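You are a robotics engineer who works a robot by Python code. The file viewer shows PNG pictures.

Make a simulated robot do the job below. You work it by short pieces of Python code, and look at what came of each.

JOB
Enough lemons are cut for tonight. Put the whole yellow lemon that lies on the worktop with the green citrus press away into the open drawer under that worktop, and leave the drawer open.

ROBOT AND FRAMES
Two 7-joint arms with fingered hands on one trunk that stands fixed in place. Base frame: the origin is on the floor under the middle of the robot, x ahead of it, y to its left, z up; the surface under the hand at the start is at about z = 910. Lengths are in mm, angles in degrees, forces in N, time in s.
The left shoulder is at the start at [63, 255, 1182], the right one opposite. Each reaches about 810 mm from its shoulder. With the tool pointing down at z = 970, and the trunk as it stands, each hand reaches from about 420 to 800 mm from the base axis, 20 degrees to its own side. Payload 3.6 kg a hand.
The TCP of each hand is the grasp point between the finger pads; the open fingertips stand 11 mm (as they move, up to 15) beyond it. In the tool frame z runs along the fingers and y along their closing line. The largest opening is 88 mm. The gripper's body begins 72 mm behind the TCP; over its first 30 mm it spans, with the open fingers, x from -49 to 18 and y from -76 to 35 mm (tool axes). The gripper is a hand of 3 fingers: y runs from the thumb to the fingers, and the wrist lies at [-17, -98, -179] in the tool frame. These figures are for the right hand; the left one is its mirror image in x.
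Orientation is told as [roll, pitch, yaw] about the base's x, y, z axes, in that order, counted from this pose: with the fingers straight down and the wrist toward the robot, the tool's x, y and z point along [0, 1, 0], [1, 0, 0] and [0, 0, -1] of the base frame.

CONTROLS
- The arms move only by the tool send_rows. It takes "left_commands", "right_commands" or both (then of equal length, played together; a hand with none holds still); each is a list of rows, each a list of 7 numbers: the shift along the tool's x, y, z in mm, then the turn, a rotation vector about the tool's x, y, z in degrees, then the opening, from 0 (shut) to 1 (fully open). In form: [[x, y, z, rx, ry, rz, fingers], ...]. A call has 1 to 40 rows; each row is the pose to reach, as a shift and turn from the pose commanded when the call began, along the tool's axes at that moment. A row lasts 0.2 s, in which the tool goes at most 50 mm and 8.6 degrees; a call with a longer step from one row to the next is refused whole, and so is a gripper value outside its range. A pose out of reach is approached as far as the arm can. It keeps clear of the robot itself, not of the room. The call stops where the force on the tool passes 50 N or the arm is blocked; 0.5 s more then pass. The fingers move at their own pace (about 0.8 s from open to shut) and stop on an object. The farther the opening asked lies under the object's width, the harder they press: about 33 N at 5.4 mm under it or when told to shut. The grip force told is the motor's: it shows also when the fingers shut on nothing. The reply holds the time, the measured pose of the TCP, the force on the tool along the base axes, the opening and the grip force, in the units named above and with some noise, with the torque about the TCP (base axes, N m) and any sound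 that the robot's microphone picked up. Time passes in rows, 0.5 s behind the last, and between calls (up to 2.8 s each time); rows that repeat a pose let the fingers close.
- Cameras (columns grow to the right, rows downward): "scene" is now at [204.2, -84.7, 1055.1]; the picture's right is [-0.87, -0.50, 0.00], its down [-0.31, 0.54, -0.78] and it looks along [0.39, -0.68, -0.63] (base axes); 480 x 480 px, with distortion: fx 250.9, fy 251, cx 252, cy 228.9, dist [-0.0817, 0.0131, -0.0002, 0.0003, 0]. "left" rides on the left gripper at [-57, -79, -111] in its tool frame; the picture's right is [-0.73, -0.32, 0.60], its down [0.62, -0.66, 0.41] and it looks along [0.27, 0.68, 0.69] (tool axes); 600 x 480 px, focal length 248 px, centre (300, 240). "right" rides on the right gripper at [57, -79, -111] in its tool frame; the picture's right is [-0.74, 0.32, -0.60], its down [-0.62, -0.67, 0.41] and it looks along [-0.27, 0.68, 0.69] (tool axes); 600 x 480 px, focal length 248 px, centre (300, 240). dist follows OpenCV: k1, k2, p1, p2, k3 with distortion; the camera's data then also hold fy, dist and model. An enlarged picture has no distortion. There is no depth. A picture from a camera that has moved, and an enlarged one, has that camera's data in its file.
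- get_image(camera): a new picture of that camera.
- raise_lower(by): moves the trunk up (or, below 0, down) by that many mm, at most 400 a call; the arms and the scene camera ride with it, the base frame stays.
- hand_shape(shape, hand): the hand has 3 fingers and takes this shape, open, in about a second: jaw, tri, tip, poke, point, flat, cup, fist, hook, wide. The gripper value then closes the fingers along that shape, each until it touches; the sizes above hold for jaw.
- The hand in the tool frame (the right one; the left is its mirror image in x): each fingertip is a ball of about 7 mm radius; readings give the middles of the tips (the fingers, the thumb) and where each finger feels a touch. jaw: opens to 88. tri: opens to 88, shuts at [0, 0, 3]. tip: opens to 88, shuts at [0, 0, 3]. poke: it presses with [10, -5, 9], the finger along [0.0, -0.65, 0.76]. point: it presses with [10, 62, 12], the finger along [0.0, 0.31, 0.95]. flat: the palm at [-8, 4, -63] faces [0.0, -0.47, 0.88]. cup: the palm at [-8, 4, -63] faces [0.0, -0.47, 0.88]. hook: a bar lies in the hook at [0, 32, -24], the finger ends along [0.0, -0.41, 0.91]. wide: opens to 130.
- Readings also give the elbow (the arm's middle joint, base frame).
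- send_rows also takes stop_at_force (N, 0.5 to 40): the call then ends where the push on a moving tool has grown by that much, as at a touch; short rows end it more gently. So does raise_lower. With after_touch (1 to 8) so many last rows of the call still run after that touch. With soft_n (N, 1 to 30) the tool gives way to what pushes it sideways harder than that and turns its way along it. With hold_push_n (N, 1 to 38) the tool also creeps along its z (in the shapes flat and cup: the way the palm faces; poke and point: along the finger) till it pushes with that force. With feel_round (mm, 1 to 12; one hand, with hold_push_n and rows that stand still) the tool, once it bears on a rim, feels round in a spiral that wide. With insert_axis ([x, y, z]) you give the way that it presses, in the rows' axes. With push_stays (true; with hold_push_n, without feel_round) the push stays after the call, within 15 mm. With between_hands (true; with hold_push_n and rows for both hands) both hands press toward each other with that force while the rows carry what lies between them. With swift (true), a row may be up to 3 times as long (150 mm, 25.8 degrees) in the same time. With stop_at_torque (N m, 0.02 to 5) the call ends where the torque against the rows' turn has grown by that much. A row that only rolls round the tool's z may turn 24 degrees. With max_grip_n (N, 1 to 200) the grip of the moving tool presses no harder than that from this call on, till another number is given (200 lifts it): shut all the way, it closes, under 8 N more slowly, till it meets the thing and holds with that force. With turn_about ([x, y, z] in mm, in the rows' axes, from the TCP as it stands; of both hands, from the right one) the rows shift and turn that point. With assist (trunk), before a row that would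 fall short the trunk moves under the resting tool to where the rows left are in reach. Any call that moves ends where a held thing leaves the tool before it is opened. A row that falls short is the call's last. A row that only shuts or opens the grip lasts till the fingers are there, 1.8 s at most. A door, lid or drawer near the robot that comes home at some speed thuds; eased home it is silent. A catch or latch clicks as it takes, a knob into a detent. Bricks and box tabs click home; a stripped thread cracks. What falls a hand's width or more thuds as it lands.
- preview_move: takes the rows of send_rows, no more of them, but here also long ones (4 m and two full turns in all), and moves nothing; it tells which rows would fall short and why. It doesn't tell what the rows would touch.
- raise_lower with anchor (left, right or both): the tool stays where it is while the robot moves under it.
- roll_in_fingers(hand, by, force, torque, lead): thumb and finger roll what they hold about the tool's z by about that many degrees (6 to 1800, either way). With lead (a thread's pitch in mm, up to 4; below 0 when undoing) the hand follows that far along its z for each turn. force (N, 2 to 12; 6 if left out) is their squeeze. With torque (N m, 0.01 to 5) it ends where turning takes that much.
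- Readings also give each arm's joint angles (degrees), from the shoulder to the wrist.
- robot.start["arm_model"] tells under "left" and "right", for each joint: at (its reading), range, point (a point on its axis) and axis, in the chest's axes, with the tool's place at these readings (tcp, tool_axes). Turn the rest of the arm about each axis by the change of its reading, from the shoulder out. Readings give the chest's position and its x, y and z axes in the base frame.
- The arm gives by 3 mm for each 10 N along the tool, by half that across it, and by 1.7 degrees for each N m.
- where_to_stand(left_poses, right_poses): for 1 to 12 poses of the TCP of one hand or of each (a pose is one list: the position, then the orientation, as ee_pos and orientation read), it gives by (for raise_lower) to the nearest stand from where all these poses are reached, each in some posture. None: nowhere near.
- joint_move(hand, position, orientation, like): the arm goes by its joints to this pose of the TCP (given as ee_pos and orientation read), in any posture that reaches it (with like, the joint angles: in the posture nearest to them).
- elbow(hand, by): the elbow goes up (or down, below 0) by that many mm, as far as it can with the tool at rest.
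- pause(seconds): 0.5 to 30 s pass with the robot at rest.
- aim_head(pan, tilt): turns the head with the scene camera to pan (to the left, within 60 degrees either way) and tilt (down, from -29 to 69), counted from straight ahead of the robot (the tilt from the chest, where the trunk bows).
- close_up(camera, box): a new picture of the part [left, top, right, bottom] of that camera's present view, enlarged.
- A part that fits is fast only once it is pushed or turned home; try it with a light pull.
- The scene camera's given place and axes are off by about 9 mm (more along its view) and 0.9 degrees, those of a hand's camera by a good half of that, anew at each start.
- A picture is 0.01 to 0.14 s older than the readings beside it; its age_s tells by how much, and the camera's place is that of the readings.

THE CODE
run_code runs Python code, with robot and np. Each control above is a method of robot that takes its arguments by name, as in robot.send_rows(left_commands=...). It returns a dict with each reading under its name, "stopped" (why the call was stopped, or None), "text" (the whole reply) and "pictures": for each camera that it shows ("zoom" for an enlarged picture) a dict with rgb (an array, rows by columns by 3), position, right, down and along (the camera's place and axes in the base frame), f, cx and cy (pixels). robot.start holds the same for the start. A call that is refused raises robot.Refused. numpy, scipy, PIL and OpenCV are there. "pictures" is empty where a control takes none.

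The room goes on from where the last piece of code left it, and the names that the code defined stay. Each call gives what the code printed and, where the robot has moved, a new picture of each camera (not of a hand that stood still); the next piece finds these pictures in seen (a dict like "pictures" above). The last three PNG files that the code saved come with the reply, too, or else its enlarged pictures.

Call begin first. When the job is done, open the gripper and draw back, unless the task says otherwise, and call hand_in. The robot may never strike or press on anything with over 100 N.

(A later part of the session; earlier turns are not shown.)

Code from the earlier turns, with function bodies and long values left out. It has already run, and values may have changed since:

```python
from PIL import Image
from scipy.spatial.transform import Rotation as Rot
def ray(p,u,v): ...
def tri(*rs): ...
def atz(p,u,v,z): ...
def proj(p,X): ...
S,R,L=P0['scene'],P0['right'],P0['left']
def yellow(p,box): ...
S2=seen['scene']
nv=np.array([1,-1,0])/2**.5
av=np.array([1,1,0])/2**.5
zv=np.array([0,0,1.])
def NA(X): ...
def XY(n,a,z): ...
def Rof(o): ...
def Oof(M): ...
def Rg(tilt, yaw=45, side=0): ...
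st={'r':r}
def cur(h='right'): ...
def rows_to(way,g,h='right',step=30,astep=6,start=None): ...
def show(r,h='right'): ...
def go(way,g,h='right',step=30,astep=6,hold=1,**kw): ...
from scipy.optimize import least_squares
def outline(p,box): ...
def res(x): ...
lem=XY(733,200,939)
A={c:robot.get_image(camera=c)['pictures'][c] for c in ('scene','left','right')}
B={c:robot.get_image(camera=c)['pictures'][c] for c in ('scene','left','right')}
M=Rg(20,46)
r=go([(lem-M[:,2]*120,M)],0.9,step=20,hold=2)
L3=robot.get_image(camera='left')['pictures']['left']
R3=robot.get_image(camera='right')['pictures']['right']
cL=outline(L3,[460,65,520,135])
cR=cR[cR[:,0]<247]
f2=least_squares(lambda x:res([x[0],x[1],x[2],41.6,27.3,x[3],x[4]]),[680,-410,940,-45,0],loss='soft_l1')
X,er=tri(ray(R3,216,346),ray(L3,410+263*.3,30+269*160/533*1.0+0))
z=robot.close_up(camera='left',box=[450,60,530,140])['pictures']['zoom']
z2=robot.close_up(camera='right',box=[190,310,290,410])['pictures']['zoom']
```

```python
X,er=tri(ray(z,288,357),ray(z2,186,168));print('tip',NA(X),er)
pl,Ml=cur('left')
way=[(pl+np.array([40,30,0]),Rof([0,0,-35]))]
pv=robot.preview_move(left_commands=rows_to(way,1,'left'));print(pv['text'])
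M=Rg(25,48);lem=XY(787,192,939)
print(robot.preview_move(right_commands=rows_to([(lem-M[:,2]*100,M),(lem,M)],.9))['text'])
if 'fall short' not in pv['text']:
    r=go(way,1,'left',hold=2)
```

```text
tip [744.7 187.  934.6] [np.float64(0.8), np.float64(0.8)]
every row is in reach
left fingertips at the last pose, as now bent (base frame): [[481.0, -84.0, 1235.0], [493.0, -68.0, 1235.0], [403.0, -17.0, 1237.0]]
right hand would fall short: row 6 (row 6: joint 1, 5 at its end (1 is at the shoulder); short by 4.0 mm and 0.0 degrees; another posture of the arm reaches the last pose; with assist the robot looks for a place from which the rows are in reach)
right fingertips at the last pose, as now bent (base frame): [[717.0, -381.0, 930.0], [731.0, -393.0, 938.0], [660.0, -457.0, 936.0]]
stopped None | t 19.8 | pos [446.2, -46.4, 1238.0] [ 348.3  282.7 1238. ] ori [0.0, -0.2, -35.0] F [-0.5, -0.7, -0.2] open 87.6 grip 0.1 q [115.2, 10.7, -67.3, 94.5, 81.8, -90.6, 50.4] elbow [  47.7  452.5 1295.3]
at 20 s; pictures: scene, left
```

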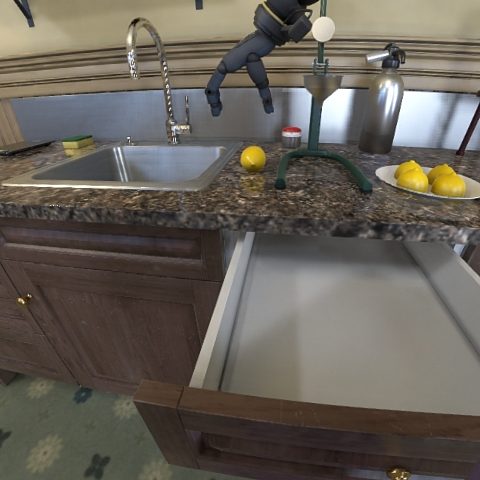

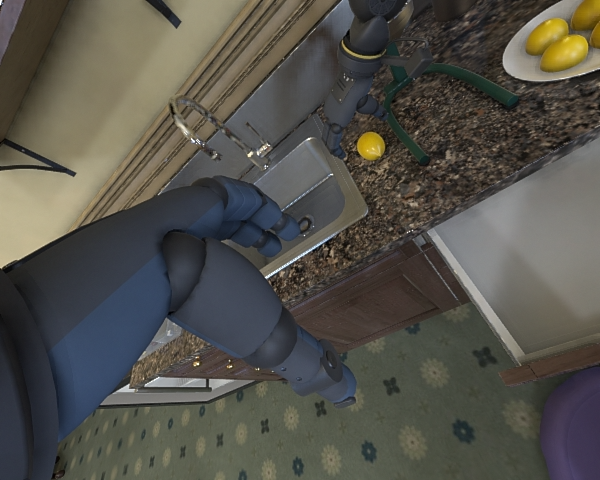

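```python
L4=seen['left']
pl,Ml=cur('left')
Mn=Rot.from_rotvec(-av*20,degrees=True).as_matrix()@Ml
way=[(pl+np.array([10,0,0]),Mn)]
pv=robot.preview_move(left_commands=rows_to(way,1,'left'));print(pv['text'])
if 'fall short' not in pv['text']:
    r=go(way,1,'left',hold=1)
M=Rg(25,45)
r=go([(XY(640,190,1050),M)],.9,hold=2)
L5=robot.get_image(camera='left')['pictures']['left']
for t,yw,sd in [(20,45,0),(30,45,0),(30,50,0),(40,50,0),(30,50,10),(30,50,-10),(20,50,-10),(30,40,0),(10,45,0)]:
    M=Rg(t,yw,sd)
    print((t,yw,sd),'wrist',NA(lem+M@[-17,-98,-179]),robot.preview_move(right_commands=rows_to([(lem-M[:,2]*100,M),(lem,M)],.9))['text'].split('\n')[0])
Image.fromarray(L5['rgb']).resize((1200,960),Image.LANCZOS).save('l5.png')
```

```text
every row is in reach
left fingertips at the last pose, as now bent (base frame): [[490.0, -83.0, 1253.0], [501.0, -66.0, 1252.0], [416.0, -20.0, 1220.0]]
stopped None | t 21.2 | pos [454.4, -46.8, 1239.2] [ 354.4  288.2 1239.2] ori [-3.6, -19.8, -34.5] F [0.4, 0.8, -0.3] open 87.6 grip 0.0 q [110.8, 19.3, -67.5, 111.1, 65.3, -78.1, 61.2] elbow [  18.   486.3 1267. ]
stopped None | t 22.5 | pos [587.2, -315.2, 1050.8] [ 638.1  192.3 1050.8] ori [-24.7, 0.0, 44.9] F [0.7, 0.3, 0.3] open 78.3 grip 0.0 q [-37.9, 132.0, 33.6, 103.1, 87.2, -28.2, 2.3] elbow [ 501.1 -170.2 1321.7]
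(20, 45, 0) wrist [ 741.8   94.  1113. ] right hand would fall short: row 8 (row 8: joint 1, 5 at its end (1 is at the shoulder); short by 13.0 mm and 0.0 degrees; another posture of the arm reaches the last pose; with assist the robot looks for a place from which the rows are in reach)
(30, 45, 0) wrist [ 712.2   94.  1102.5] every row is in reach
(30, 50, 0) wrist [ 721.    87.9 1102.5] every row is in reach
(40, 50, 0) wrist [ 693.9   85.5 1087. ] every row is in reach
(30, 50, 10) wrist [ 733.5   59.2 1085.4] right hand would fall short: row 7, 8 (row 7: joint 1, 5 at its end (1 is at the shoulder); short by 7.0 mm and 0.0 degrees; another posture of the arm reaches the last pose; with assist the robot looks for a place from which the rows are in reach)
(30, 50, -10) wrist [ 711.1  119.7 1114.9] every row is in reach
(20, 50, -10) wrist [ 742.8  122.5 1126.5] right hand would fall short: row 8 (row 8: joint 1, 2 at its end (1 is at the shoulder); short by 26.0 mm and 0.0 degrees; another posture of the arm reaches the last pose; with assist the robot looks for a place from which the rows are in reach)
(30, 40, 0) wrist [ 704.   100.9 1102.5] every row is in reach
(10, 45, 0) wrist [ 772.7   94.  1118.2] right hand would fall short: row 7, 8, 9 (row 7: joint 1, 2, 5 at its end (1 is at the shoulder); short by 9.0 mm and 0.0 degrees; another posture of the arm reaches the last pose; with assist the robot looks for a place from which the rows are in reach)
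at 22 s; pictures: scene, right, left, l5.png
```

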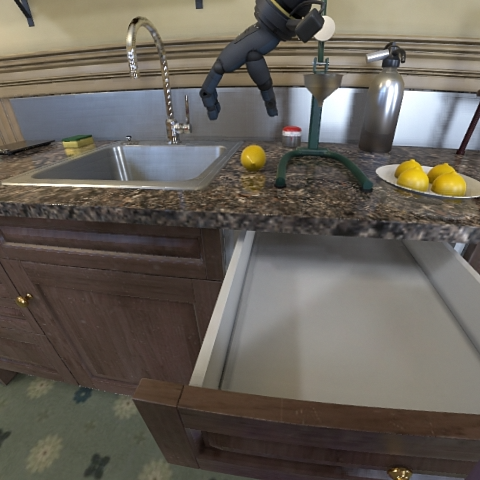

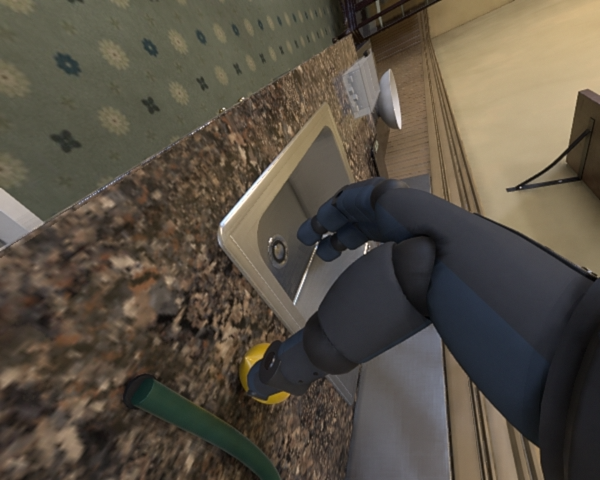

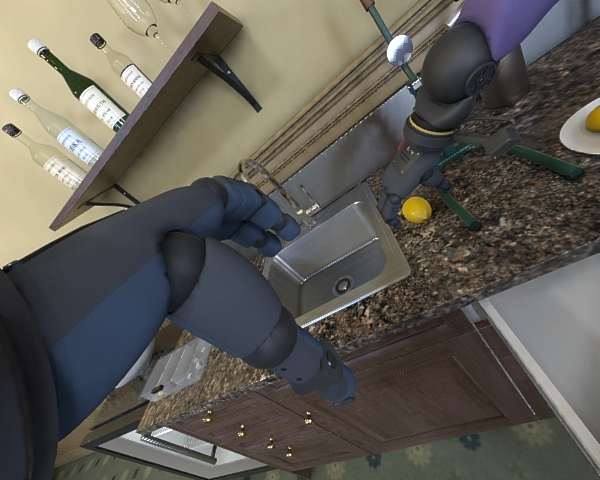

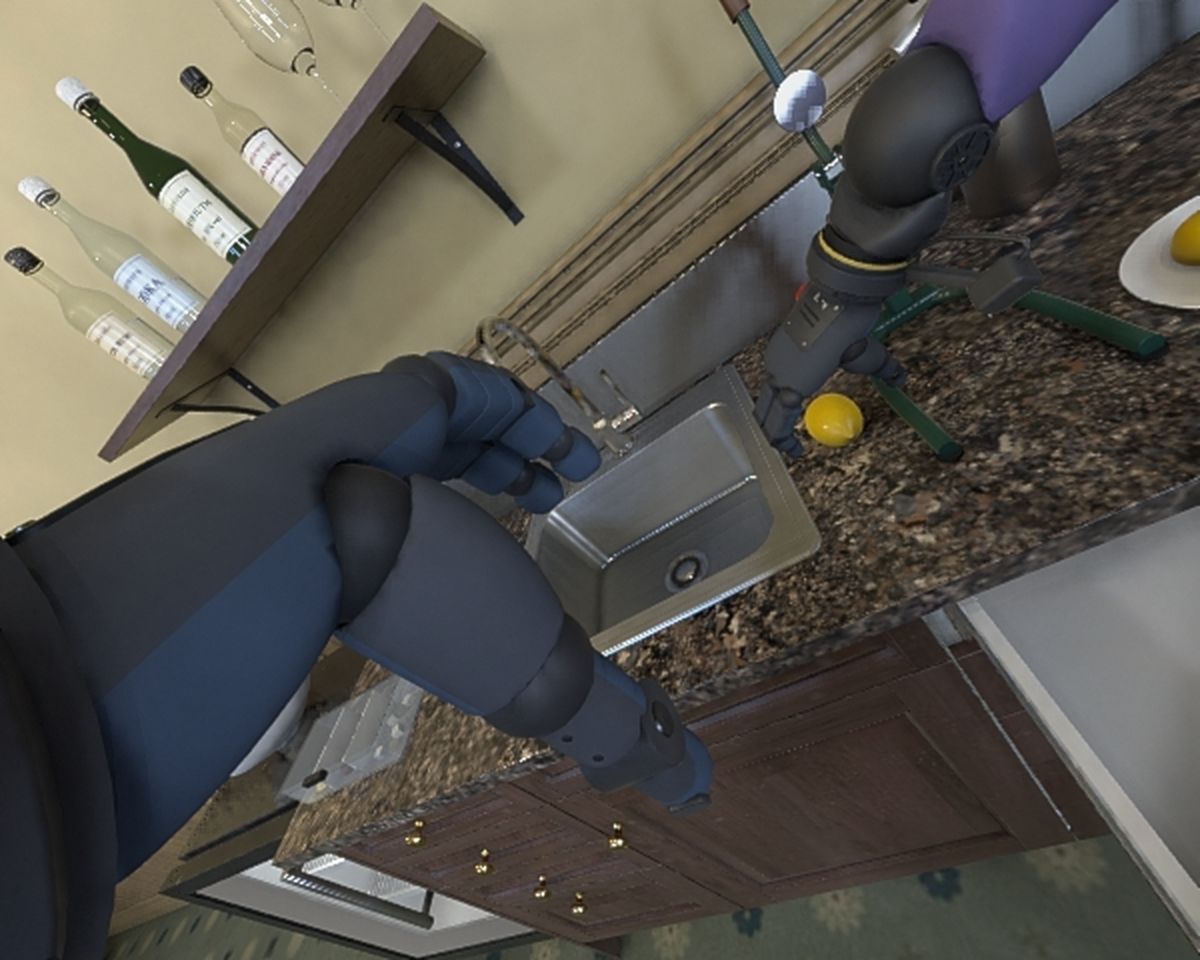

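```python
way=[(XY(580,30,1080),Rg(10,30))]
pv=robot.preview_move(right_commands=rows_to(way,.9));print(pv['text'])
if 'fall short' not in pv['text']:
    r=go(way,.9,hold=2)
zl=robot.close_up(camera='left',box=[370,20,530,180])['pictures']['zoom']
zs=robot.close_up(camera='scene',box=[240,10,400,170])['pictures']['zoom']
```

```text
every row is in reach
right fingertips at the last pose, as now bent (base frame): [[467.0, -360.0, 1072.0], [477.0, -377.0, 1076.0], [389.0, -415.0, 1076.0]]
stopped None | t 24.3 | pos [430.5, -392.8, 1079.0] [ 582.2   26.7 1079. ] ori [-10.3, 0.1, 29.9] F [-0.2, 0.1, -0.2] open 78.3 grip 0.0 q [-0.8, 90.7, 22.8, 124.6, 86.6, -66.2, 3.6] elbow [ 463.9 -336.2 1193. ]
at 24 s; pictures: scene, right, 058_zoom.png, 059_zoom.png
```

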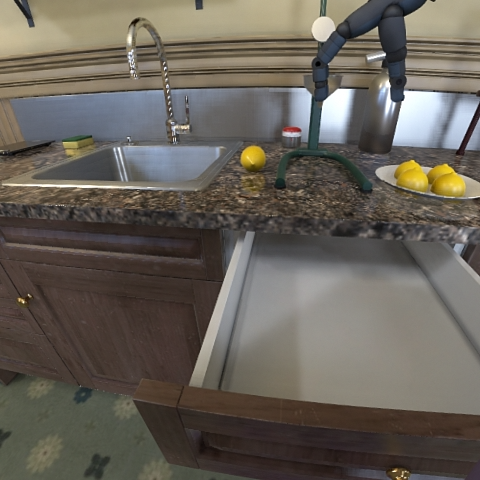

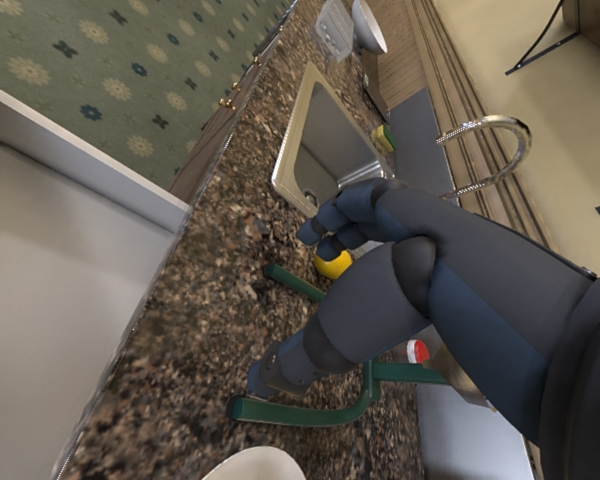

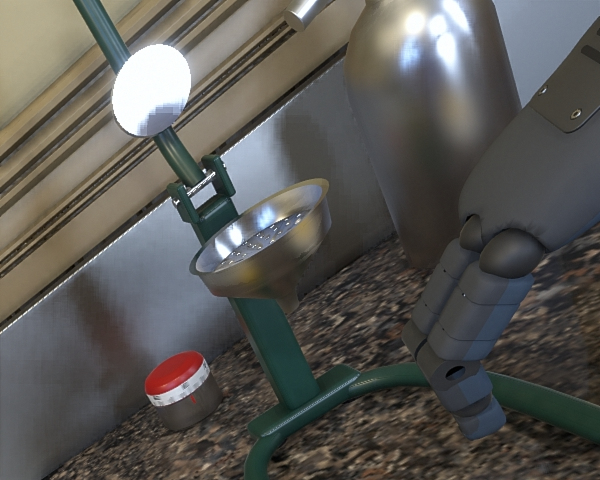

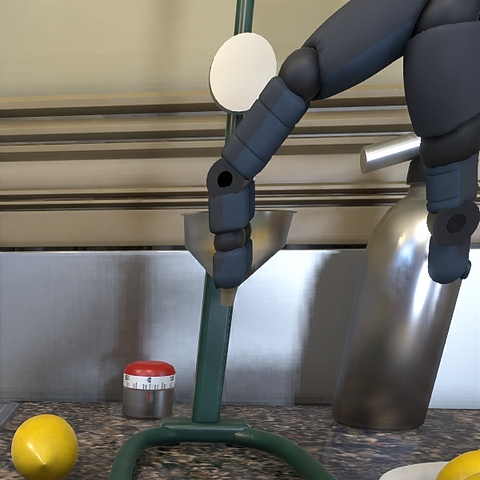

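```python
for nm,a,b in [('rim centre',(259,226),(239,212)),('rim left',(191,269),(181,213)),('rim right',(328,183),(297,211)),('spout',(291,310),(227,304)),('disc',(152,90),(243,72)),('colbase',(300,400),(207,422))]:
    X,er=tri(ray(zl,*a),ray(zs,*b));print(nm,NA(X),er)
L6=robot.get_image(camera='left')['pictures']['left']
c=outline(L6,[395,190,440,230]);print(NA(atz(L6,*((c.min(0)+c.max(0))/2),939)))
c=outline(seen['scene'],[225,135,275,178]);print(c.min(0),c.max(0))
for t in (30,35):
  M=Rg(t,50);print(t,'wrist',NA(lem+M@[-17,-98,-179]),'cam',NA(lem+M@[57,-79,-111]),'body',NA(lem+M@[-49,-76,-100]))
```

```text
rim centre [ 890.7   36.6 1099.8] [np.float64(3.3), np.float64(3.3)]
rim left [ 903.9   83.9 1099.6] [np.float64(3.0), np.float64(3.0)]
rim right [ 879.1   -7.6 1099.6] [np.float64(2.7), np.float64(2.7)]
spout [ 889.9   38.3 1030.3] [np.float64(2.0), np.float64(2.0)]
disc [ 986.3   37.2 1207.3] [np.float64(2.7), np.float64(2.7)]
colbase [976.4  34.3 909.5] [np.float64(1.0), np.float64(1.0)]
[781.5 190.1 939. ]
[242. 147.] [263. 167.]
30 wrist [ 721.    87.9 1102.5] cam [ 689.4  104.2 1006.6] body [ 786.1  115.6 1050.1]
35 wrist [ 707.1   86.6 1095.4] cam [683.9 103.7 997.2] body [ 776.5  114.8 1049. ]
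at 24 s; pictures: none, as the robot has not moved
```

```python
lem=XY(785,193,939);M=Rg(30,50)
way=[(XY(660,180,1070),M),(lem-M[:,2]*100,M)]
print(robot.preview_move(right_commands=rows_to(way+[(lem,M)],.85))['text'])
r=go(way,.85,hold=2)
r=go([(lem-M[:,2]*45,M)],.85,step=15,hold=2,stop_at_force=4)
zl=robot.close_up(camera='left',box=[380,150,480,250])['pictures']['zoom']
zs=robot.close_up(camera='scene',box=[200,100,300,200])['pictures']['zoom']
```

```text
every row is in reach
right fingertips at the last pose, as now bent (base frame): [[717.0, -376.0, 930.0], [730.0, -387.0, 940.0], [662.0, -454.0, 936.0]]
stopped None | t 26.7 | pos [653.3, -387.1, 1023.5] [ 735.7  188.2 1023.5] ori [-29.8, -0.1, 50.0] F [0.8, 0.3, 0.4] open 76.3 grip 0.0 q [-53.7, 130.1, 42.8, 81.4, 107.9, -25.0, -36.6] elbow [ 524.7 -153.4 1271.4]
stopped None | t 29.3 | pos [676.7, -402.6, 979.2] [763.2 193.8 979.2] ori [-29.7, -0.1, 49.9] F [0.2, -0.3, 0.3] open 76.3 grip 0.0 q [-64.8, 131.5, 49.0, 72.1, 113.6, -23.2, -46.7] elbow [ 532.5 -136.2 1237.3]
at 29 s; pictures: scene, right, 065_zoom.png, 066_zoom.png
```

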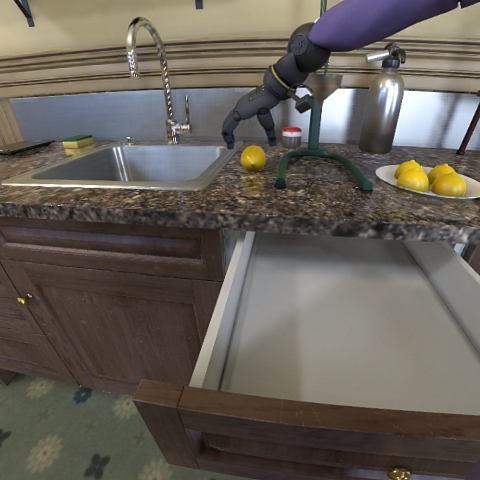

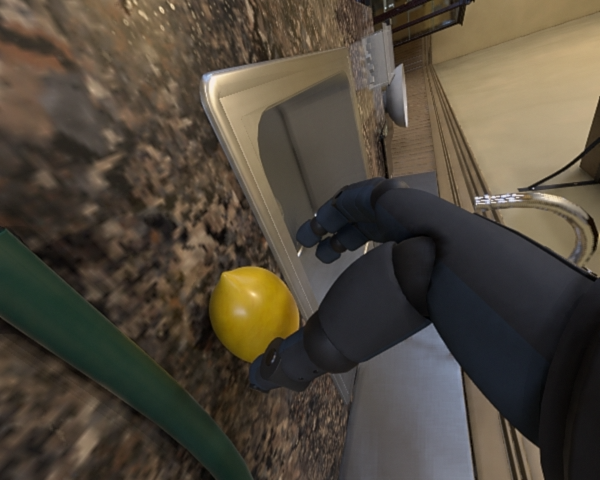

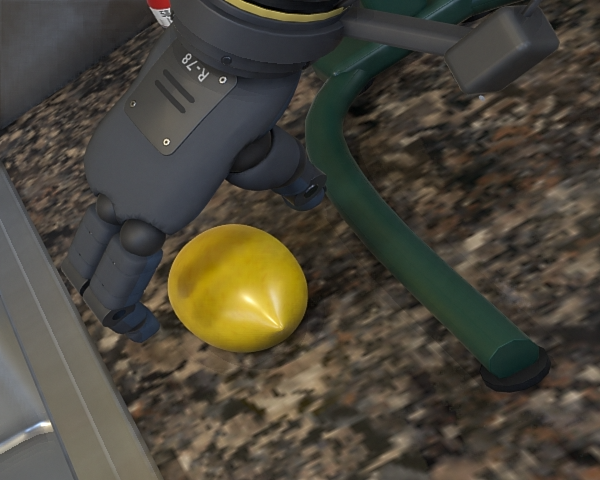

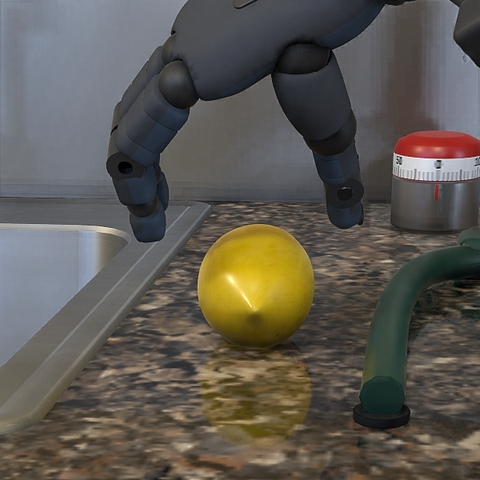

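```python
R7=seen['right']
cR7=outline(R7,[200,255,310,370]);cR7=np.array([q for q in cR7 if not (q[0]>250 and q[1]>325)])
cL7=outline(zl,[150,210,320,365])
rays=[[ray(L3,u,v) for u,v in cL],[ray(R3,u,v) for u,v in cR],[ray(R7,u,v) for u,v in cR7],[ray(zl,u,v) for u,v in cL7]]
f3=least_squares(lambda x:res(x),[690,-420,940,40,28,-38,0],loss='soft_l1')
print(f3.x.round(1),NA(f3.x[:3]),np.std(f3.fun))
lem=XY(786,192,938.5)
r=go([(lem,M)],.85,step=10,hold=2,stop_at_force=4)
zl=robot.close_up(camera='left',box=[380,150,480,250])['pictures']['zoom']
zs=robot.close_up(camera='scene',box=[200,100,300,200])['pictures']['zoom']
```

```text
[ 692.6 -421.7  935.2   39.2   28.4  -37.     4. ] [788.  191.5 935.2] 1.2001312615410782
stopped None | t 31.7 | pos [686.9, -420.1, 938.5] [782.8 188.7 938.5] ori [-30.2, -0.1, 50.1] F [0.2, -1.0, 0.5] open 76.3 grip 0.1 q [-66.9, 139.0, 34.9, 62.7, 155.2, -15.9, -80.2] elbow [ 530.6 -101.  1235.2]
at 32 s; pictures: scene, right, 069_zoom.png, 070_zoom.png
```

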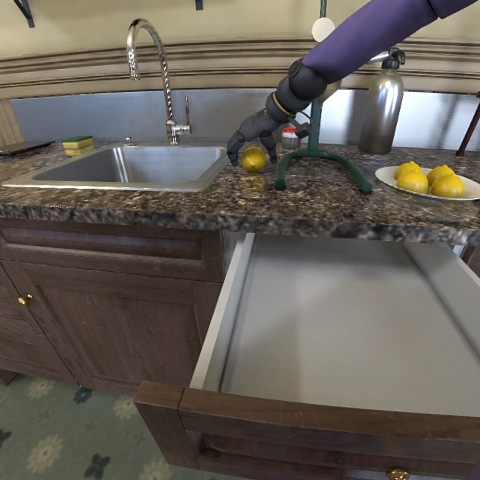

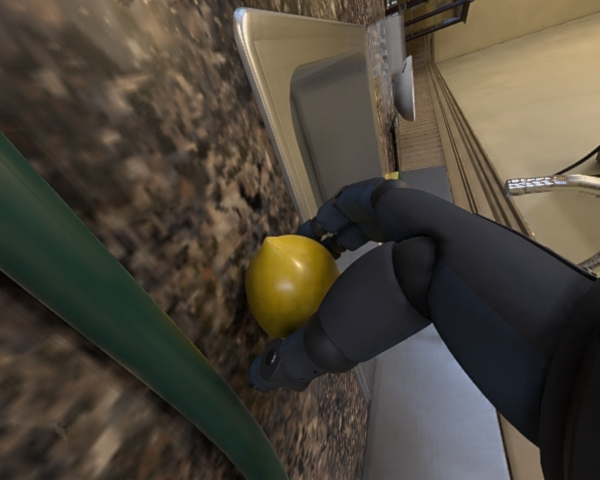

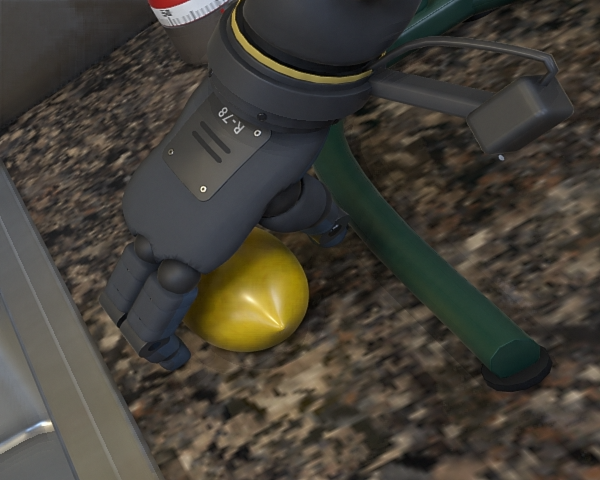

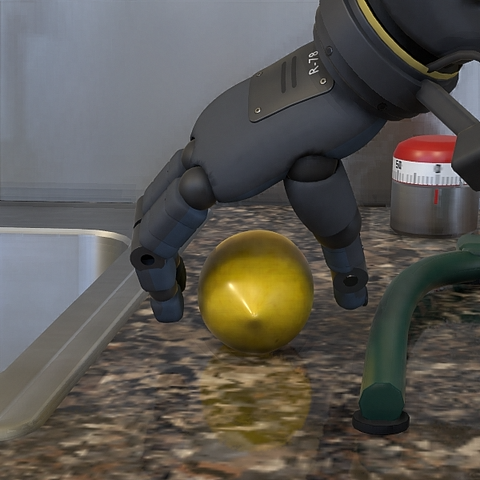

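```python
p,Mc=cur()
d=Mc.T@(3*nv+1*av)
row=[*map(float,d),0,0,0]
rows=[row+[.85]]*2+[row+[g] for g in (.75,.68,.6,.5,.3,0,0,0)]
r=robot.send_rows(right_commands=rows,max_grip_n=14);st['r']=r;show(r)
print(r['text'])
zs=robot.close_up(camera='scene',box=[200,100,300,200])['pictures']['zoom']
```

```text
stopped None | t 35.0 | pos [692.8, -422.2, 938.5] [788.4 191.3 938.5] ori [-30.2, -0.1, 49.9] F [0.2, 0.7, -0.3] open 47.8 grip 13.9 q [-66.9, 140.2, 33.3, 61.1, 161.1, -16.4, -84.6] elbow [ 527.3  -96.  1237.2]
t: 35.0
left_ee_pos: [454.4, -46.7, 1239.1]
left_orientation: [-3.6, -19.7, -34.4]
left_force: [-0.8, -0.5, 0.1]
left_mean force: [0.02, 0.06, 0.17]
left_wrist_torque: [0.03, -0.02, 0.01]
left_opening: 87.6
left_gripper_force: 0.0
left_shape: jaw
left_fingertips: [[-9.4, 51.3, 2.7], [10.7, 51.0, 2.7], [0.4, -51.5, 1.1]]
left_joint angles: [110.3, 19.5, -67.8, 111.4, 64.9, -77.9, 61.4]
left_elbow: [353.6, 331.4, 1270.1]
right_ee_pos: [692.8, -422.2, 938.5]
right_orientation: [-30.2, -0.1, 49.9]
right_force: [0.2, 0.7, -0.3]
right_mean force: [0.29, 0.17, -0.03]
right_wrist_torque: [0.0, 0.0, 0.02]
right_opening: 47.8
right_gripper_force: 13.9
right_shape: jaw
right_fingertips: [[9.2, 32.4, 2.5], [-10.1, 32.0, 3.2], [-0.5, -31.1, 3.6]]
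right_touch: [[7.5, 27.4, 1.8], [-9.4, 26.5, 3.6], [0.6, -25.9, 2.8]]
right_joint angles: [-66.9, 140.2, 33.3, 61.1, 161.1, -16.4, -84.6]
right_elbow: [305.0, -440.7, 1237.2]
right joints allow a turn about the tool's z of: [20.0, 0.0]
trunk travel left (down, up): [-325.0, 432.0]
chest position: [46.5, -0.9, 1187.1]
chest axes: [[0.9938, 0.0001, -0.1116], [0.0, 1.0, 0.0009], [0.1116, -0.0009, 0.9938]]
head pan, tilt: [-38.0, 29.9]
at 35 s; pictures: scene, right, 073_zoom.png
```

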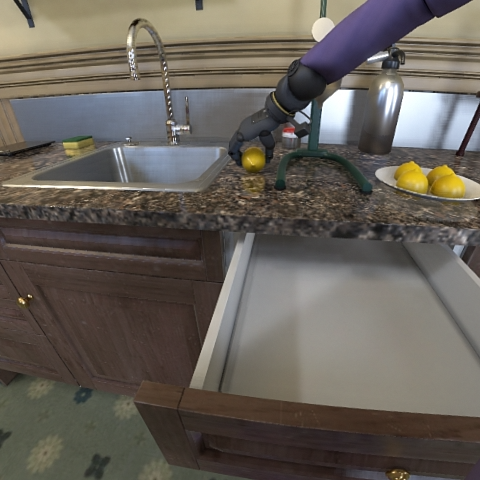

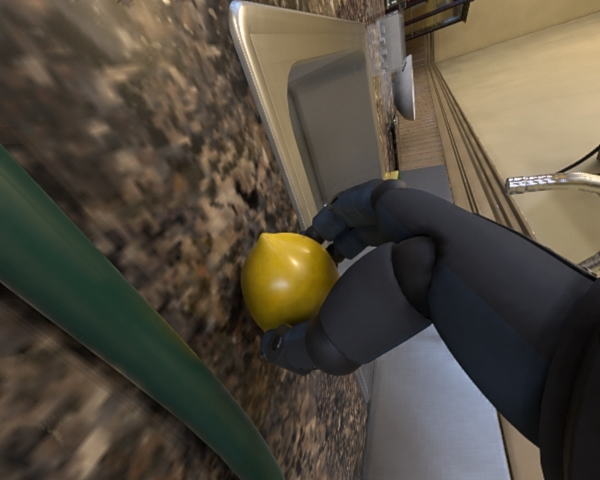

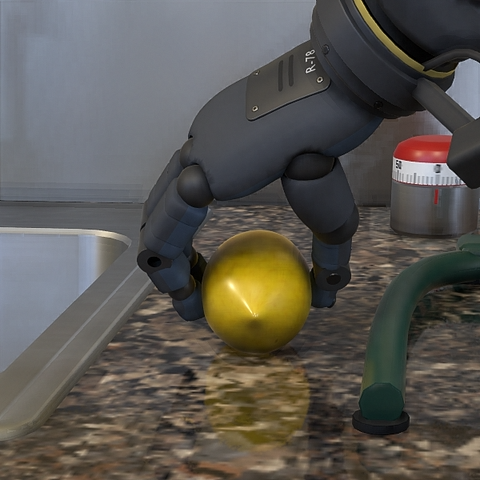

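```python
p,Mc=cur()
r=go([(p+25*zv-10*nv,M)],0,step=8,hold=4)
print(r.get('right_mean force'),r.get('right_touch'))
if r['right_opening']>44 and not r['stopped']:
    r=go([(XY(735,192,1005),M),(XY(660,170,1020),M)],0,step=15,hold=4)
    print(r.get('right_mean force'),r.get('right_touch'))
```

```text
stopped None | t 36.7 | pos [684.3, -413.4, 964.1] [776.2 191.6 964.1] ori [-30.2, 0.2, 50.3] F [0.5, 0.4, -0.6] open 47.7 grip 14.2 q [-60.7, 139.7, 30.6, 66.3, 154.9, -16.5, -77.1] elbow [ 524.3 -101.9 1258.6]
[-0.08, 0.12, -1.43] [[7.5, 27.2, 1.8], [-8.6, 25.5, 3.6], [0.1, -26.5, 2.3]]
stopped None | t 40.2 | pos [588.0, -347.0, 1019.2] [ 661.1  170.4 1019.2] ori [-30.0, -0.1, 50.1] F [0.5, -0.3, -1.2] open 47.4 grip 14.4 q [-34.1, 137.1, 17.0, 103.3, 79.6, -11.1, 5.6] elbow [ 492.9 -160.  1342.8]
[0.0, -0.14, -1.4] [[8.8, 27.1, 2.7], [-8.8, 26.6, 4.1], [-0.3, -25.5, 2.5]]
at 40 s; pictures: scene, right
```

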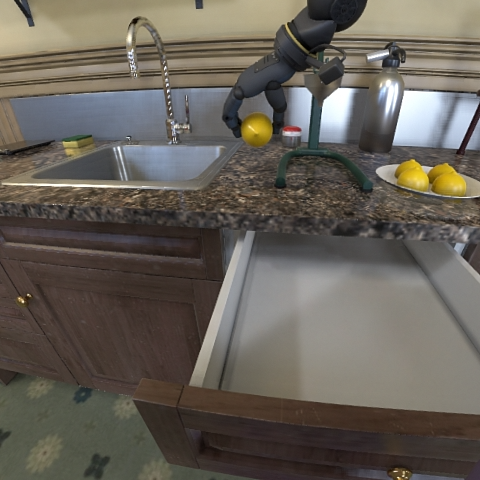

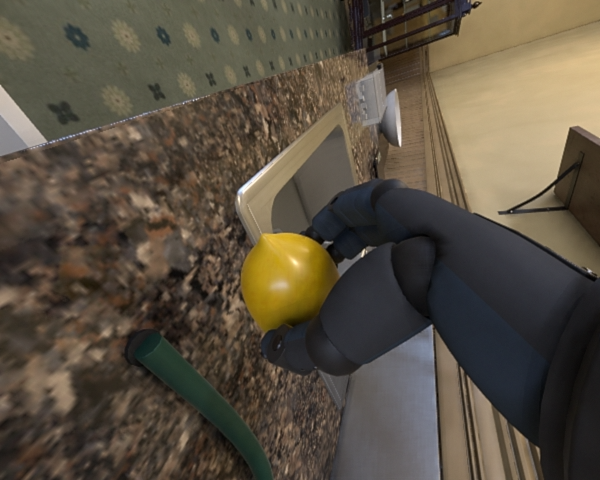

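```python
def az(obs):
    A=[];b=[]
    for p,u,v in obs:
        o,d=ray(p,u,v);o2=np.array([o@av,o[2]]);d2=np.array([d@av,d[2]]);d2/=np.linalg.norm(d2);nn=np.array([-d2[1],d2[0]]);A.append(nn);b.append(nn@o2)
    x=np.linalg.lstsq(np.array(A),np.array(b),rcond=None)[0];return x.round(1),(np.array(A)@x-b).round(1)
print('left floor',az([(R,5,223),(R,138,223),(L,487,380),(L,497,240),(S2,219,385),(S2,253,240),(S,141,345),(S,152,200)]))
print('left top inner',az([(R,5,194),(R,136,202),(L,480,380),(L,494,238),(S2,202,385),(S2,246,235),(S,110,357),(S,138,200)]))
print('right floor',az([(R,70,474),(R,165,428),(S2,405,243),(S2,475,345),(S,292,177),(S,342,235)]))
for yaw,t,n,a in [(45,0,440,0),(45,0,450,-30),(60,0,440,20),(45,-10,440,0),(70,0,440,20),(45,10,460,-20)]:
    Md=Rg(t,yaw)
    way=[(XY(560,60,1000),Rg(10,50)),(XY(n,a,960),Md),(XY(n,a,810),Md)]
    print((yaw,t,n,a),robot.preview_move(right_commands=rows_to(way,0))['text'].split('\n')[0])
    print(robot.where_to_stand(right_poses=[[*map(float,q),*map(float,Oof(N))] for q,N in way])['text'])
```

```text
left floor (array([173. , 782.5]), array([ 0.3, -2.3,  0.9,  0.3, -3.5, -1.7,  2.4,  3.6]))
left top inner (array([173.9, 854.9]), array([-1.8, -1.8, -1.6,  1.7, -3.1, -0.8,  1.7,  5.6]))
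right floor (array([-161.7,  767.4]), array([ 0.3,  0. ,  2. ,  1.2, -2.6, -1. ]))
(45, 0, 440, 0) right hand would fall short: row 11 (row 11: joint 4 at its end (1 is at the shoulder); short by 9.0 mm and 1.0 degrees; another posture of the arm reaches the last pose; with assist the robot looks for a place from which the rows are in reach)
by: 100.0
(45, 0, 450, -30) every row is in reach
by: 0.0
(60, 0, 440, 20) every row is in reach
by: 0.0
(45, -10, 440, 0) every row is in reach
by: 0.0
(70, 0, 440, 20) every row is in reach
by: 0.0
(45, 10, 460, -20) right hand would fall short: row 11, 12, 13 (row 11: joint 4 at its end (1 is at the shoulder); short by 25.0 mm and 1.0 degrees; another posture of the arm reaches the last pose; with assist the robot looks for a place from which the rows are in reach)
by: 100.0
at 40 s; pictures: scene
```

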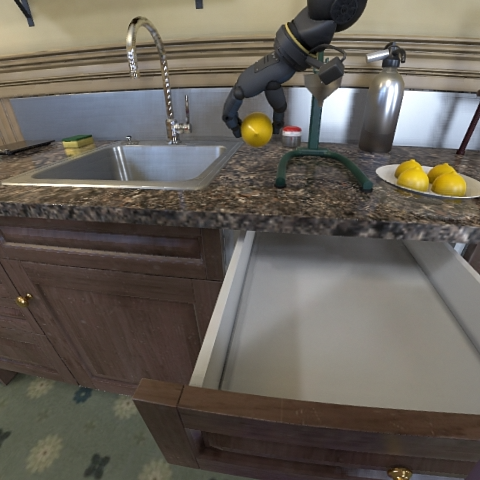

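```python
Md=Rg(25,50)
way=[(XY(560,60,1000),Md),(XY(465,20,960),Md),(XY(465,20,805),Md)]
print(robot.where_to_stand(right_poses=[[*map(float,q),*map(float,Oof(N))] for q,N in way])['text'])
r=robot.raise_lower(by=160);st['r']=r;show(r);print(r['chest position'],r['left_ee_pos'],r.get('right_touch'))
print(robot.preview_move(right_commands=rows_to(way,0))['text'])
r=robot.aim_head(pan=-45,tilt=45);st['r']=r
```

```text
by: 100.0
stopped None | t 42.7 | pos [588.4, -346.7, 1179.7] [ 661.2  170.9 1179.7] ori [-29.9, -0.2, 49.9] F [0.3, 0.0, -0.8] open 47.4 grip 14.2 q [-48.4, 134.2, 29.2, 94.9, 90.5, -17.2, -10.1] elbow [ 487.7 -177.3 1469. ]
[15.3, -2.2, 1344.2] [455.0, -47.3, 1396.7] [[9.1, 26.7, 2.6], [-8.8, 27.0, 3.8], [-0.7, -25.3, 4.2]]
right hand would fall short: row 12, 13, 14, 15, 16, 17, 18 (row 12: joint 1 at its end (1 is at the shoulder); short by 9.0 mm and 0.0 degrees; another posture of the arm reaches the last pose; with assist the robot looks for a place from which the rows are in reach)
right fingertips at the last pose, as now bent (base frame): [[356.0, -288.0, 797.0], [371.0, -299.0, 806.0], [323.0, -341.0, 803.0]]
at 44 s; pictures: scene, right, left
```

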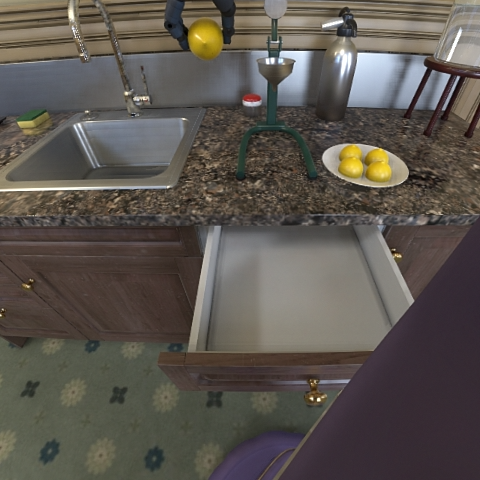

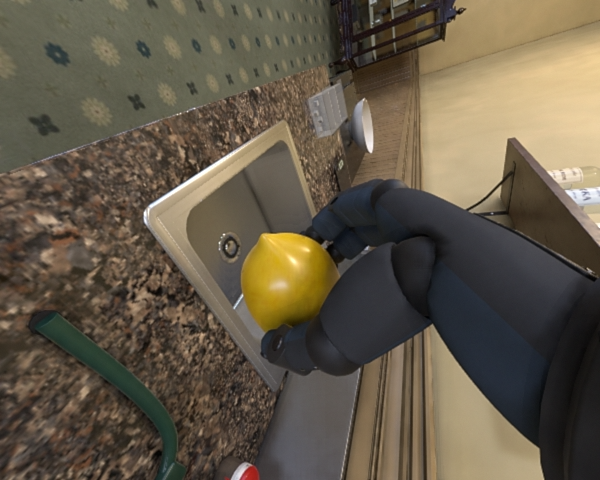

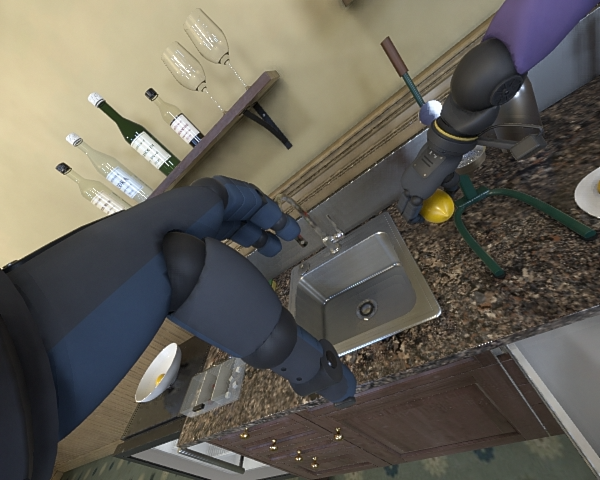

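```python
S8=seen['scene']
print([NA(atz(S8,u,v,778)) for u,v in [(208,351),(392,330),(222,228),(353,228)]])
print([NA(atz(S8,u,v,874)) for u,v in [(160,352),(372,350)]],[NA(atz(S8,u,v,910)) for u,v in [(210,214),(380,214)]])
for yaw,t,n,a in [(40,25,465,20),(30,25,465,20),(20,25,465,20),(30,25,460,-10),(10,25,455,20),(20,20,450,0)]:
    Md=Rg(t,yaw)
    way=[(XY(560,40,1050),Md),(XY(n,a,960),Md),(XY(n,a,800),Md)]
    print((yaw,t,n,a),'cam',NA(XY(n,a,808)+Md@[57,-79,-111]),robot.preview_move(right_commands=rows_to(way,0))['text'].split('\n')[0])
robot.close_up(camera='left',box=[120,330,210,420]);
```

```text
[array([336.4, 171.8, 778. ]), array([ 368.9, -155.6,  778. ]), array([629.7, 171.8, 778. ]), array([ 630.2, -155.8,  778. ])]
[array([301.8, 219.2, 874. ]), array([303.3, -62.3, 874. ])] [array([533.7, 174.8, 910. ]), array([ 535. , -142.1,  910. ])]
(40, 25, 465, 20) cam [359.9 -50.1 884.5] right hand would fall short: row 12, 13, 14, 15, 16, 17, 18 (row 12: joint 1, 2 at its end (1 is at the shoulder); short by 14.0 mm and 0.0 degrees; another posture of the arm reaches the last pose; with assist the robot looks for a place from which the rows are in reach)
(30, 25, 465, 20) cam [349.3 -30.8 884.5] right hand would fall short: row 12, 13, 14, 15, 16, 17, 18 (row 12: joint 1, 2 at its end (1 is at the shoulder); short by 22.0 mm and 0.0 degrees; another posture of the arm reaches the last pose; with assist the robot looks for a place from which the rows are in reach)
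(20, 25, 465, 20) cam [342.3  -9.9 884.5] right hand would fall short: row 11, 12, 13, 14, 15, 16, 17, 18 (row 11: joint 1, 2 at its end (1 is at the shoulder); short by 5.0 mm and 0.0 degrees; another posture of the arm reaches the last pose; with assist the robot looks for a place from which the rows are in reach)
(30, 25, 460, -10) cam [344.3 -60.8 884.5] right hand would fall short: row 12, 13, 14, 15, 16, 17, 18 (row 12: joint 1 at its end (1 is at the shoulder); short by 22.0 mm and 0.0 degrees; another posture of the arm reaches the last pose; with assist the robot looks for a place from which the rows are in reach)
(10, 25, 455, 20) cam [328.9  11.8 884.5] right hand would fall short: row 11, 12, 13, 14, 15, 16, 17, 18 (row 11: joint 1, 2 at its end (1 is at the shoulder); short by 18.0 mm and 0.0 degrees; another posture of the arm reaches the last pose; with assist the robot looks for a place from which the rows are in reach)
(20, 20, 450, 0) cam [333.7 -32.9 892.8] right hand would fall short: row 12, 13, 14, 15, 16, 17, 18 (row 12: joint 1, 2 at its end (1 is at the shoulder); short by 23.0 mm and 0.0 degrees; another posture of the arm reaches the last pose; with assist the robot looks for a place from which the rows are in reach)
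at 44 s; pictures: scene, 102_zoom.png
```

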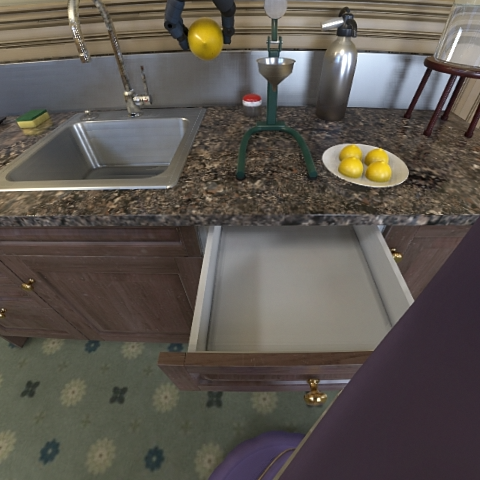

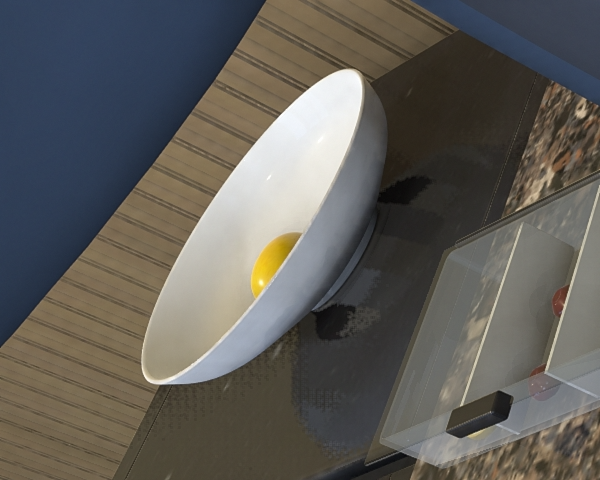

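```python
for yaw,t,n,a in [(45,20,460,10),(45,25,460,-20),(55,20,455,0),(45,10,450,0),(45,0,440,0),(60,15,450,0)]:
    Md=Rg(t,yaw)
    for wp in ([XY(560,-10,1190)],[XY(540,-60,1190),XY(500,-60,1050)]):
        way=[(q,Md) for q in wp]+[(XY(n,a,960),Md),(XY(n,a,800),Md)]
        print((yaw,t,n,a),len(wp),robot.preview_move(right_commands=rows_to(way,0))['text'].split('\n')[0])
```

```text
(45, 20, 460, 10) 1 every row is in reach
(45, 20, 460, 10) 2 every row is in reach
(45, 25, 460, -20) 1 every row is in reach
(45, 25, 460, -20) 2 every row is in reach
(55, 20, 455, 0) 1 every row is in reach
(55, 20, 455, 0) 2 every row is in reach
(45, 10, 450, 0) 1 every row is in reach
(45, 10, 450, 0) 2 every row is in reach
(45, 0, 440, 0) 1 every row is in reach
(45, 0, 440, 0) 2 every row is in reach
(60, 15, 450, 0) 1 every row is in reach
(60, 15, 450, 0) 2 every row is in reach
at 44 s; pictures: scene
```

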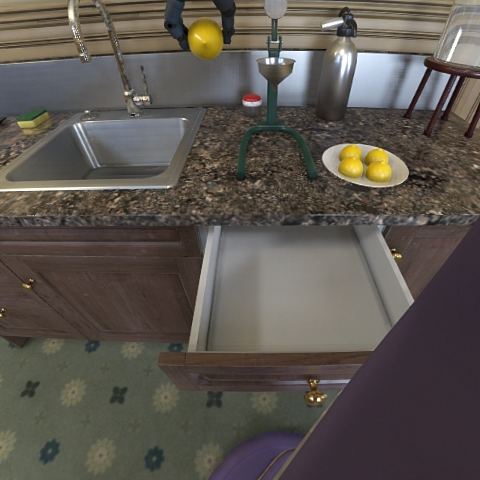

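```python
Md=Rg(22,52)
way=[(XY(560,-10,1190),Md),(XY(460,10,960),Md)]
pv=robot.preview_move(right_commands=rows_to(way+[(XY(460,10,795),Md)],0,step=20))['text'];print(pv)
print('cam',NA(XY(460,10,806)+Md@[57,-79,-111]))
if 'fall short' not in pv:
    r=go(way,0,step=20,hold=4);print(r.get('right_mean force'),r.get('right_touch'))
```

```text
every row is in reach
right fingertips at the last pose, as now bent (base frame): [[345.0, -289.0, 788.0], [360.0, -300.0, 796.0], [313.0, -343.0, 793.0]]
cam [375.9 -79.9 887.6]
stopped None | t 50.4 | pos [332.1, -317.7, 959.8] [459.5  10.2 959.8] ori [-21.8, 0.2, 51.9] F [-0.2, 0.0, -1.0] open 47.4 grip 13.9 q [-23.6, 47.6, -1.0, 129.9, 38.5, -51.3, -29.4] elbow [ 321.4 -366.4 1142. ]
[0.09, 0.25, -1.24] [[8.1, 26.5, 1.7], [-9.2, 26.6, 3.2], [0.8, -25.6, 3.3]]
at 50 s; pictures: scene, right
```

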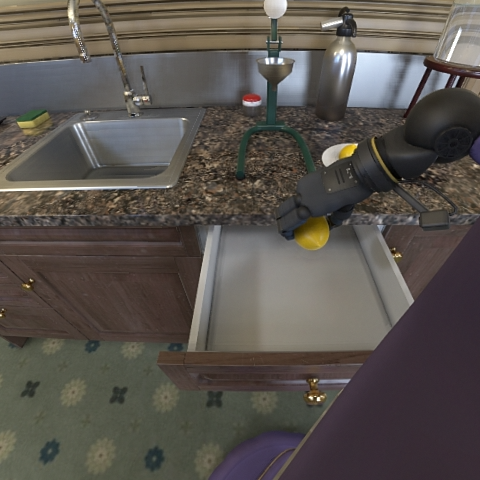

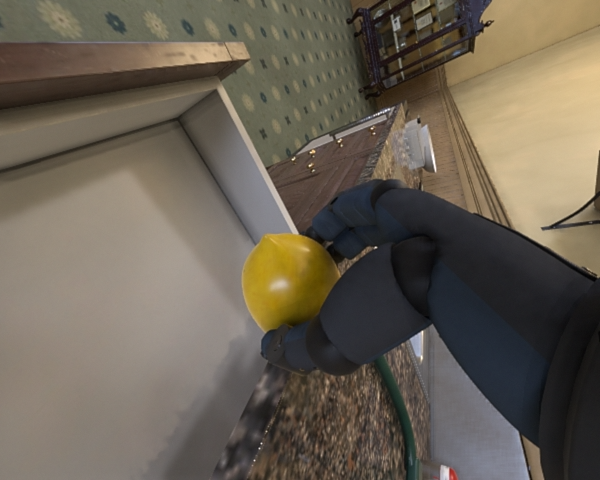

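```python
R9=seen['right']
print('floor corner',NA(atz(R9,178,120,778)),'front top inner',NA(atz(R9,247,60,874)),NA(atz(R9,1,80,874)))
r=go([(XY(458,15,840),Md)],0,step=15,hold=3,stop_at_force=5);print(r.get('right_mean force'),r.get('right_touch'))
zs=robot.close_up(camera='scene',box=[230,190,430,390])['pictures']['zoom']
```

```text
floor corner [320.8 170.5 778. ] front top inner [303.5 216.9 874. ] [303.6  -2.8 874. ]
stopped None | t 55.9 | pos [333.9, -313.3, 842.4] [457.6  14.6 842.4] ori [-22.3, -0.3, 51.8] F [-0.7, 0.4, -1.3] open 46.9 grip 14.3 q [-19.4, 39.3, -12.8, 108.8, 34.4, -34.7, -39.6] elbow [ 291.5 -338.1 1105.7]
[0.01, 0.09, -0.91] [[7.9, 26.8, 2.0], [-9.3, 27.0, 3.5], [-0.9, -26.2, 2.9]]
at 56 s; pictures: scene, right, 121_zoom.png
```

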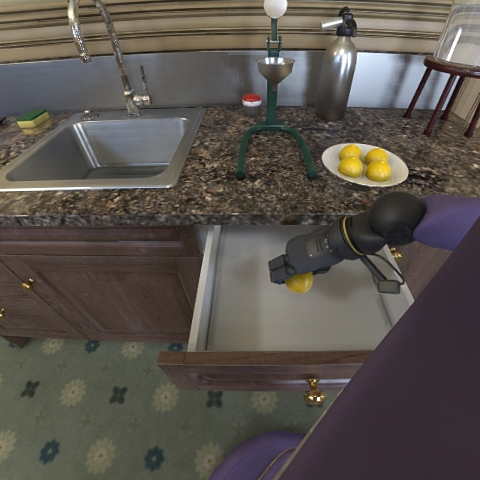

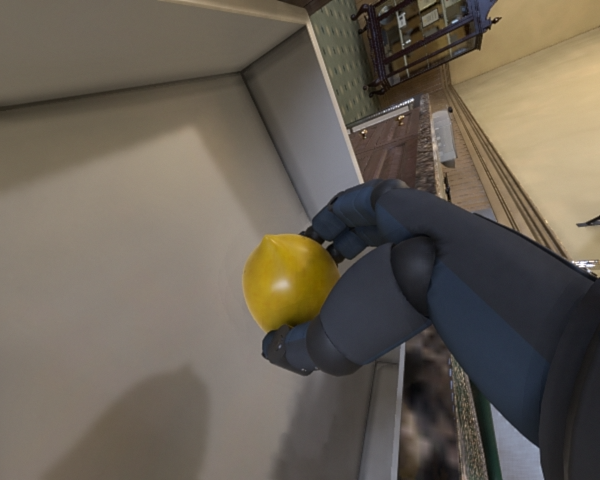

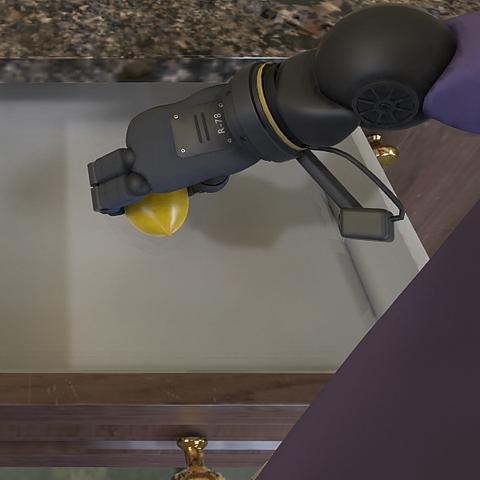

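```python
R10=seen['right']
X,er=tri(ray(R9,178,120),ray(R10,241,72));print('floor corner',NA(X),er)
r=go([(XY(458,15,X[2]+20),Md)],0,step=2,hold=0,stop_at_force=2);print(r.get('right_touch'))
r=robot.pause(seconds=1);st['r']=r;show(r);print(r['right_mean force'])
```

```text
floor corner [318.8 179.6 768.3] [np.float64(0.0), np.float64(0.0)]
stopped stopped in row 25 (right hand): the force on the tool changed by as much as was asked; the commanded pose now lies on the row's line, as far along as the tool got | t 61.3 | pos [333.9, -314.4, 798.2] [458.4  13.8 798.2] ori [-22.1, 0.0, 52.2] F [1.3, 0.2, -0.9] open 46.9 grip 14.0 q [-15.8, 37.8, -18.0, 98.9, 36.2, -27.9, -43.4] elbow [ 297.1 -325.6 1092.5]
[[8.5, 26.7, 1.4], [-9.3, 25.9, 4.4], [0.1, -26.7, 3.2]]
stopped None | t 62.3 | pos [333.7, -314.6, 798.1] [458.4  13.5 798.1] ori [-22.1, 0.1, 52.2] F [0.5, 0.9, -0.3] open 46.9 grip 14.2 q [-15.8, 37.8, -18.0, 98.9, 36.2, -27.9, -43.4] elbow [ 298.3 -321.2 1097.8]
[0.38, 0.25, -0.34]
at 62 s; pictures: scene, right
```

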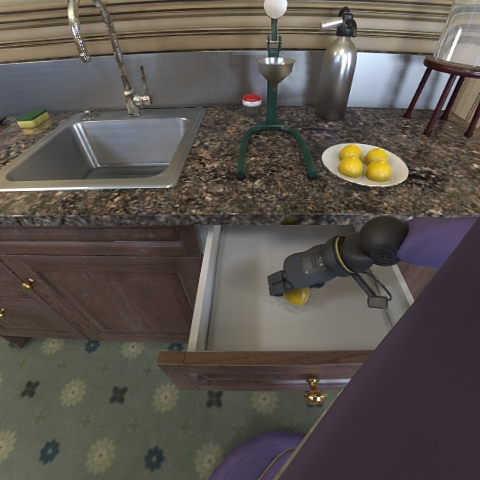

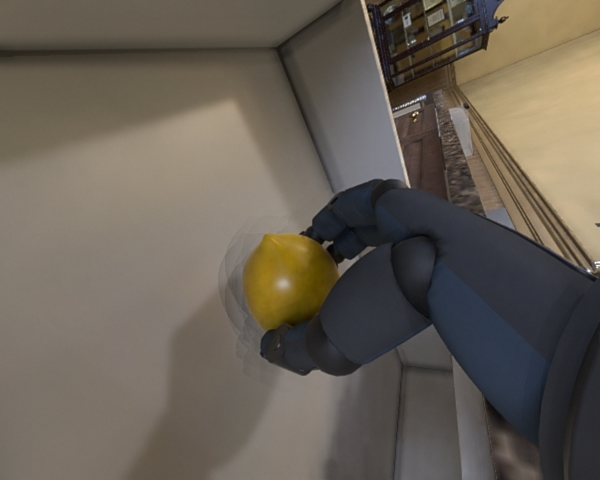

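```python
p,Mc=cur()
d=Mc.T@(-0.4*zv);row=[*map(float,d),0,0,0]
rows=[row+[0]]*2+[row+[g] for g in (.5,.54,.58,.62,.66,.7,.75,.8,.85,.9,.9,.9)]
r=robot.send_rows(right_commands=rows);st['r']=r;show(r);print(r.get('right_touch'),r.get('right_mean force'))
r=robot.pause(seconds=1.5);st['r']=r;print(r['text'][-400:])
```

```text
stopped None | t 65.2 | pos [333.9, -314.6, 797.7] [458.6  13.6 797.7] ori [-22.1, 0.1, 52.2] F [-0.5, -0.5, 0.1] open 78.1 grip 0.1 q [-15.7, 37.8, -18.0, 98.8, 36.2, -27.9, -43.5] elbow [ 297.9 -324.3 1094.4]
None [-0.18, 0.18, 0.02]
orce: 0.0
right_shape: jaw
right_fingertips: [[10.1, 45.7, 3.4], [-9.3, 45.7, 3.9], [-0.2, -48.4, 1.6]]
right_joint angles: [-15.7, 37.8, -18.0, 98.8, 36.2, -27.9, -43.5]
right_elbow: [-18.7, -440.0, 1094.4]
trunk travel left (down, up): [-485.0, 272.0]
chest position: [13.2, -0.7, 1342.8]
chest axes: [[0.9996, 0.0, -0.03], [0.0, 1.0, 0.0008], [0.03, -0.0008, 0.9996]]
head pan, tilt: [-45.0, 45.0]
at 67 s; pictures: scene, right
```

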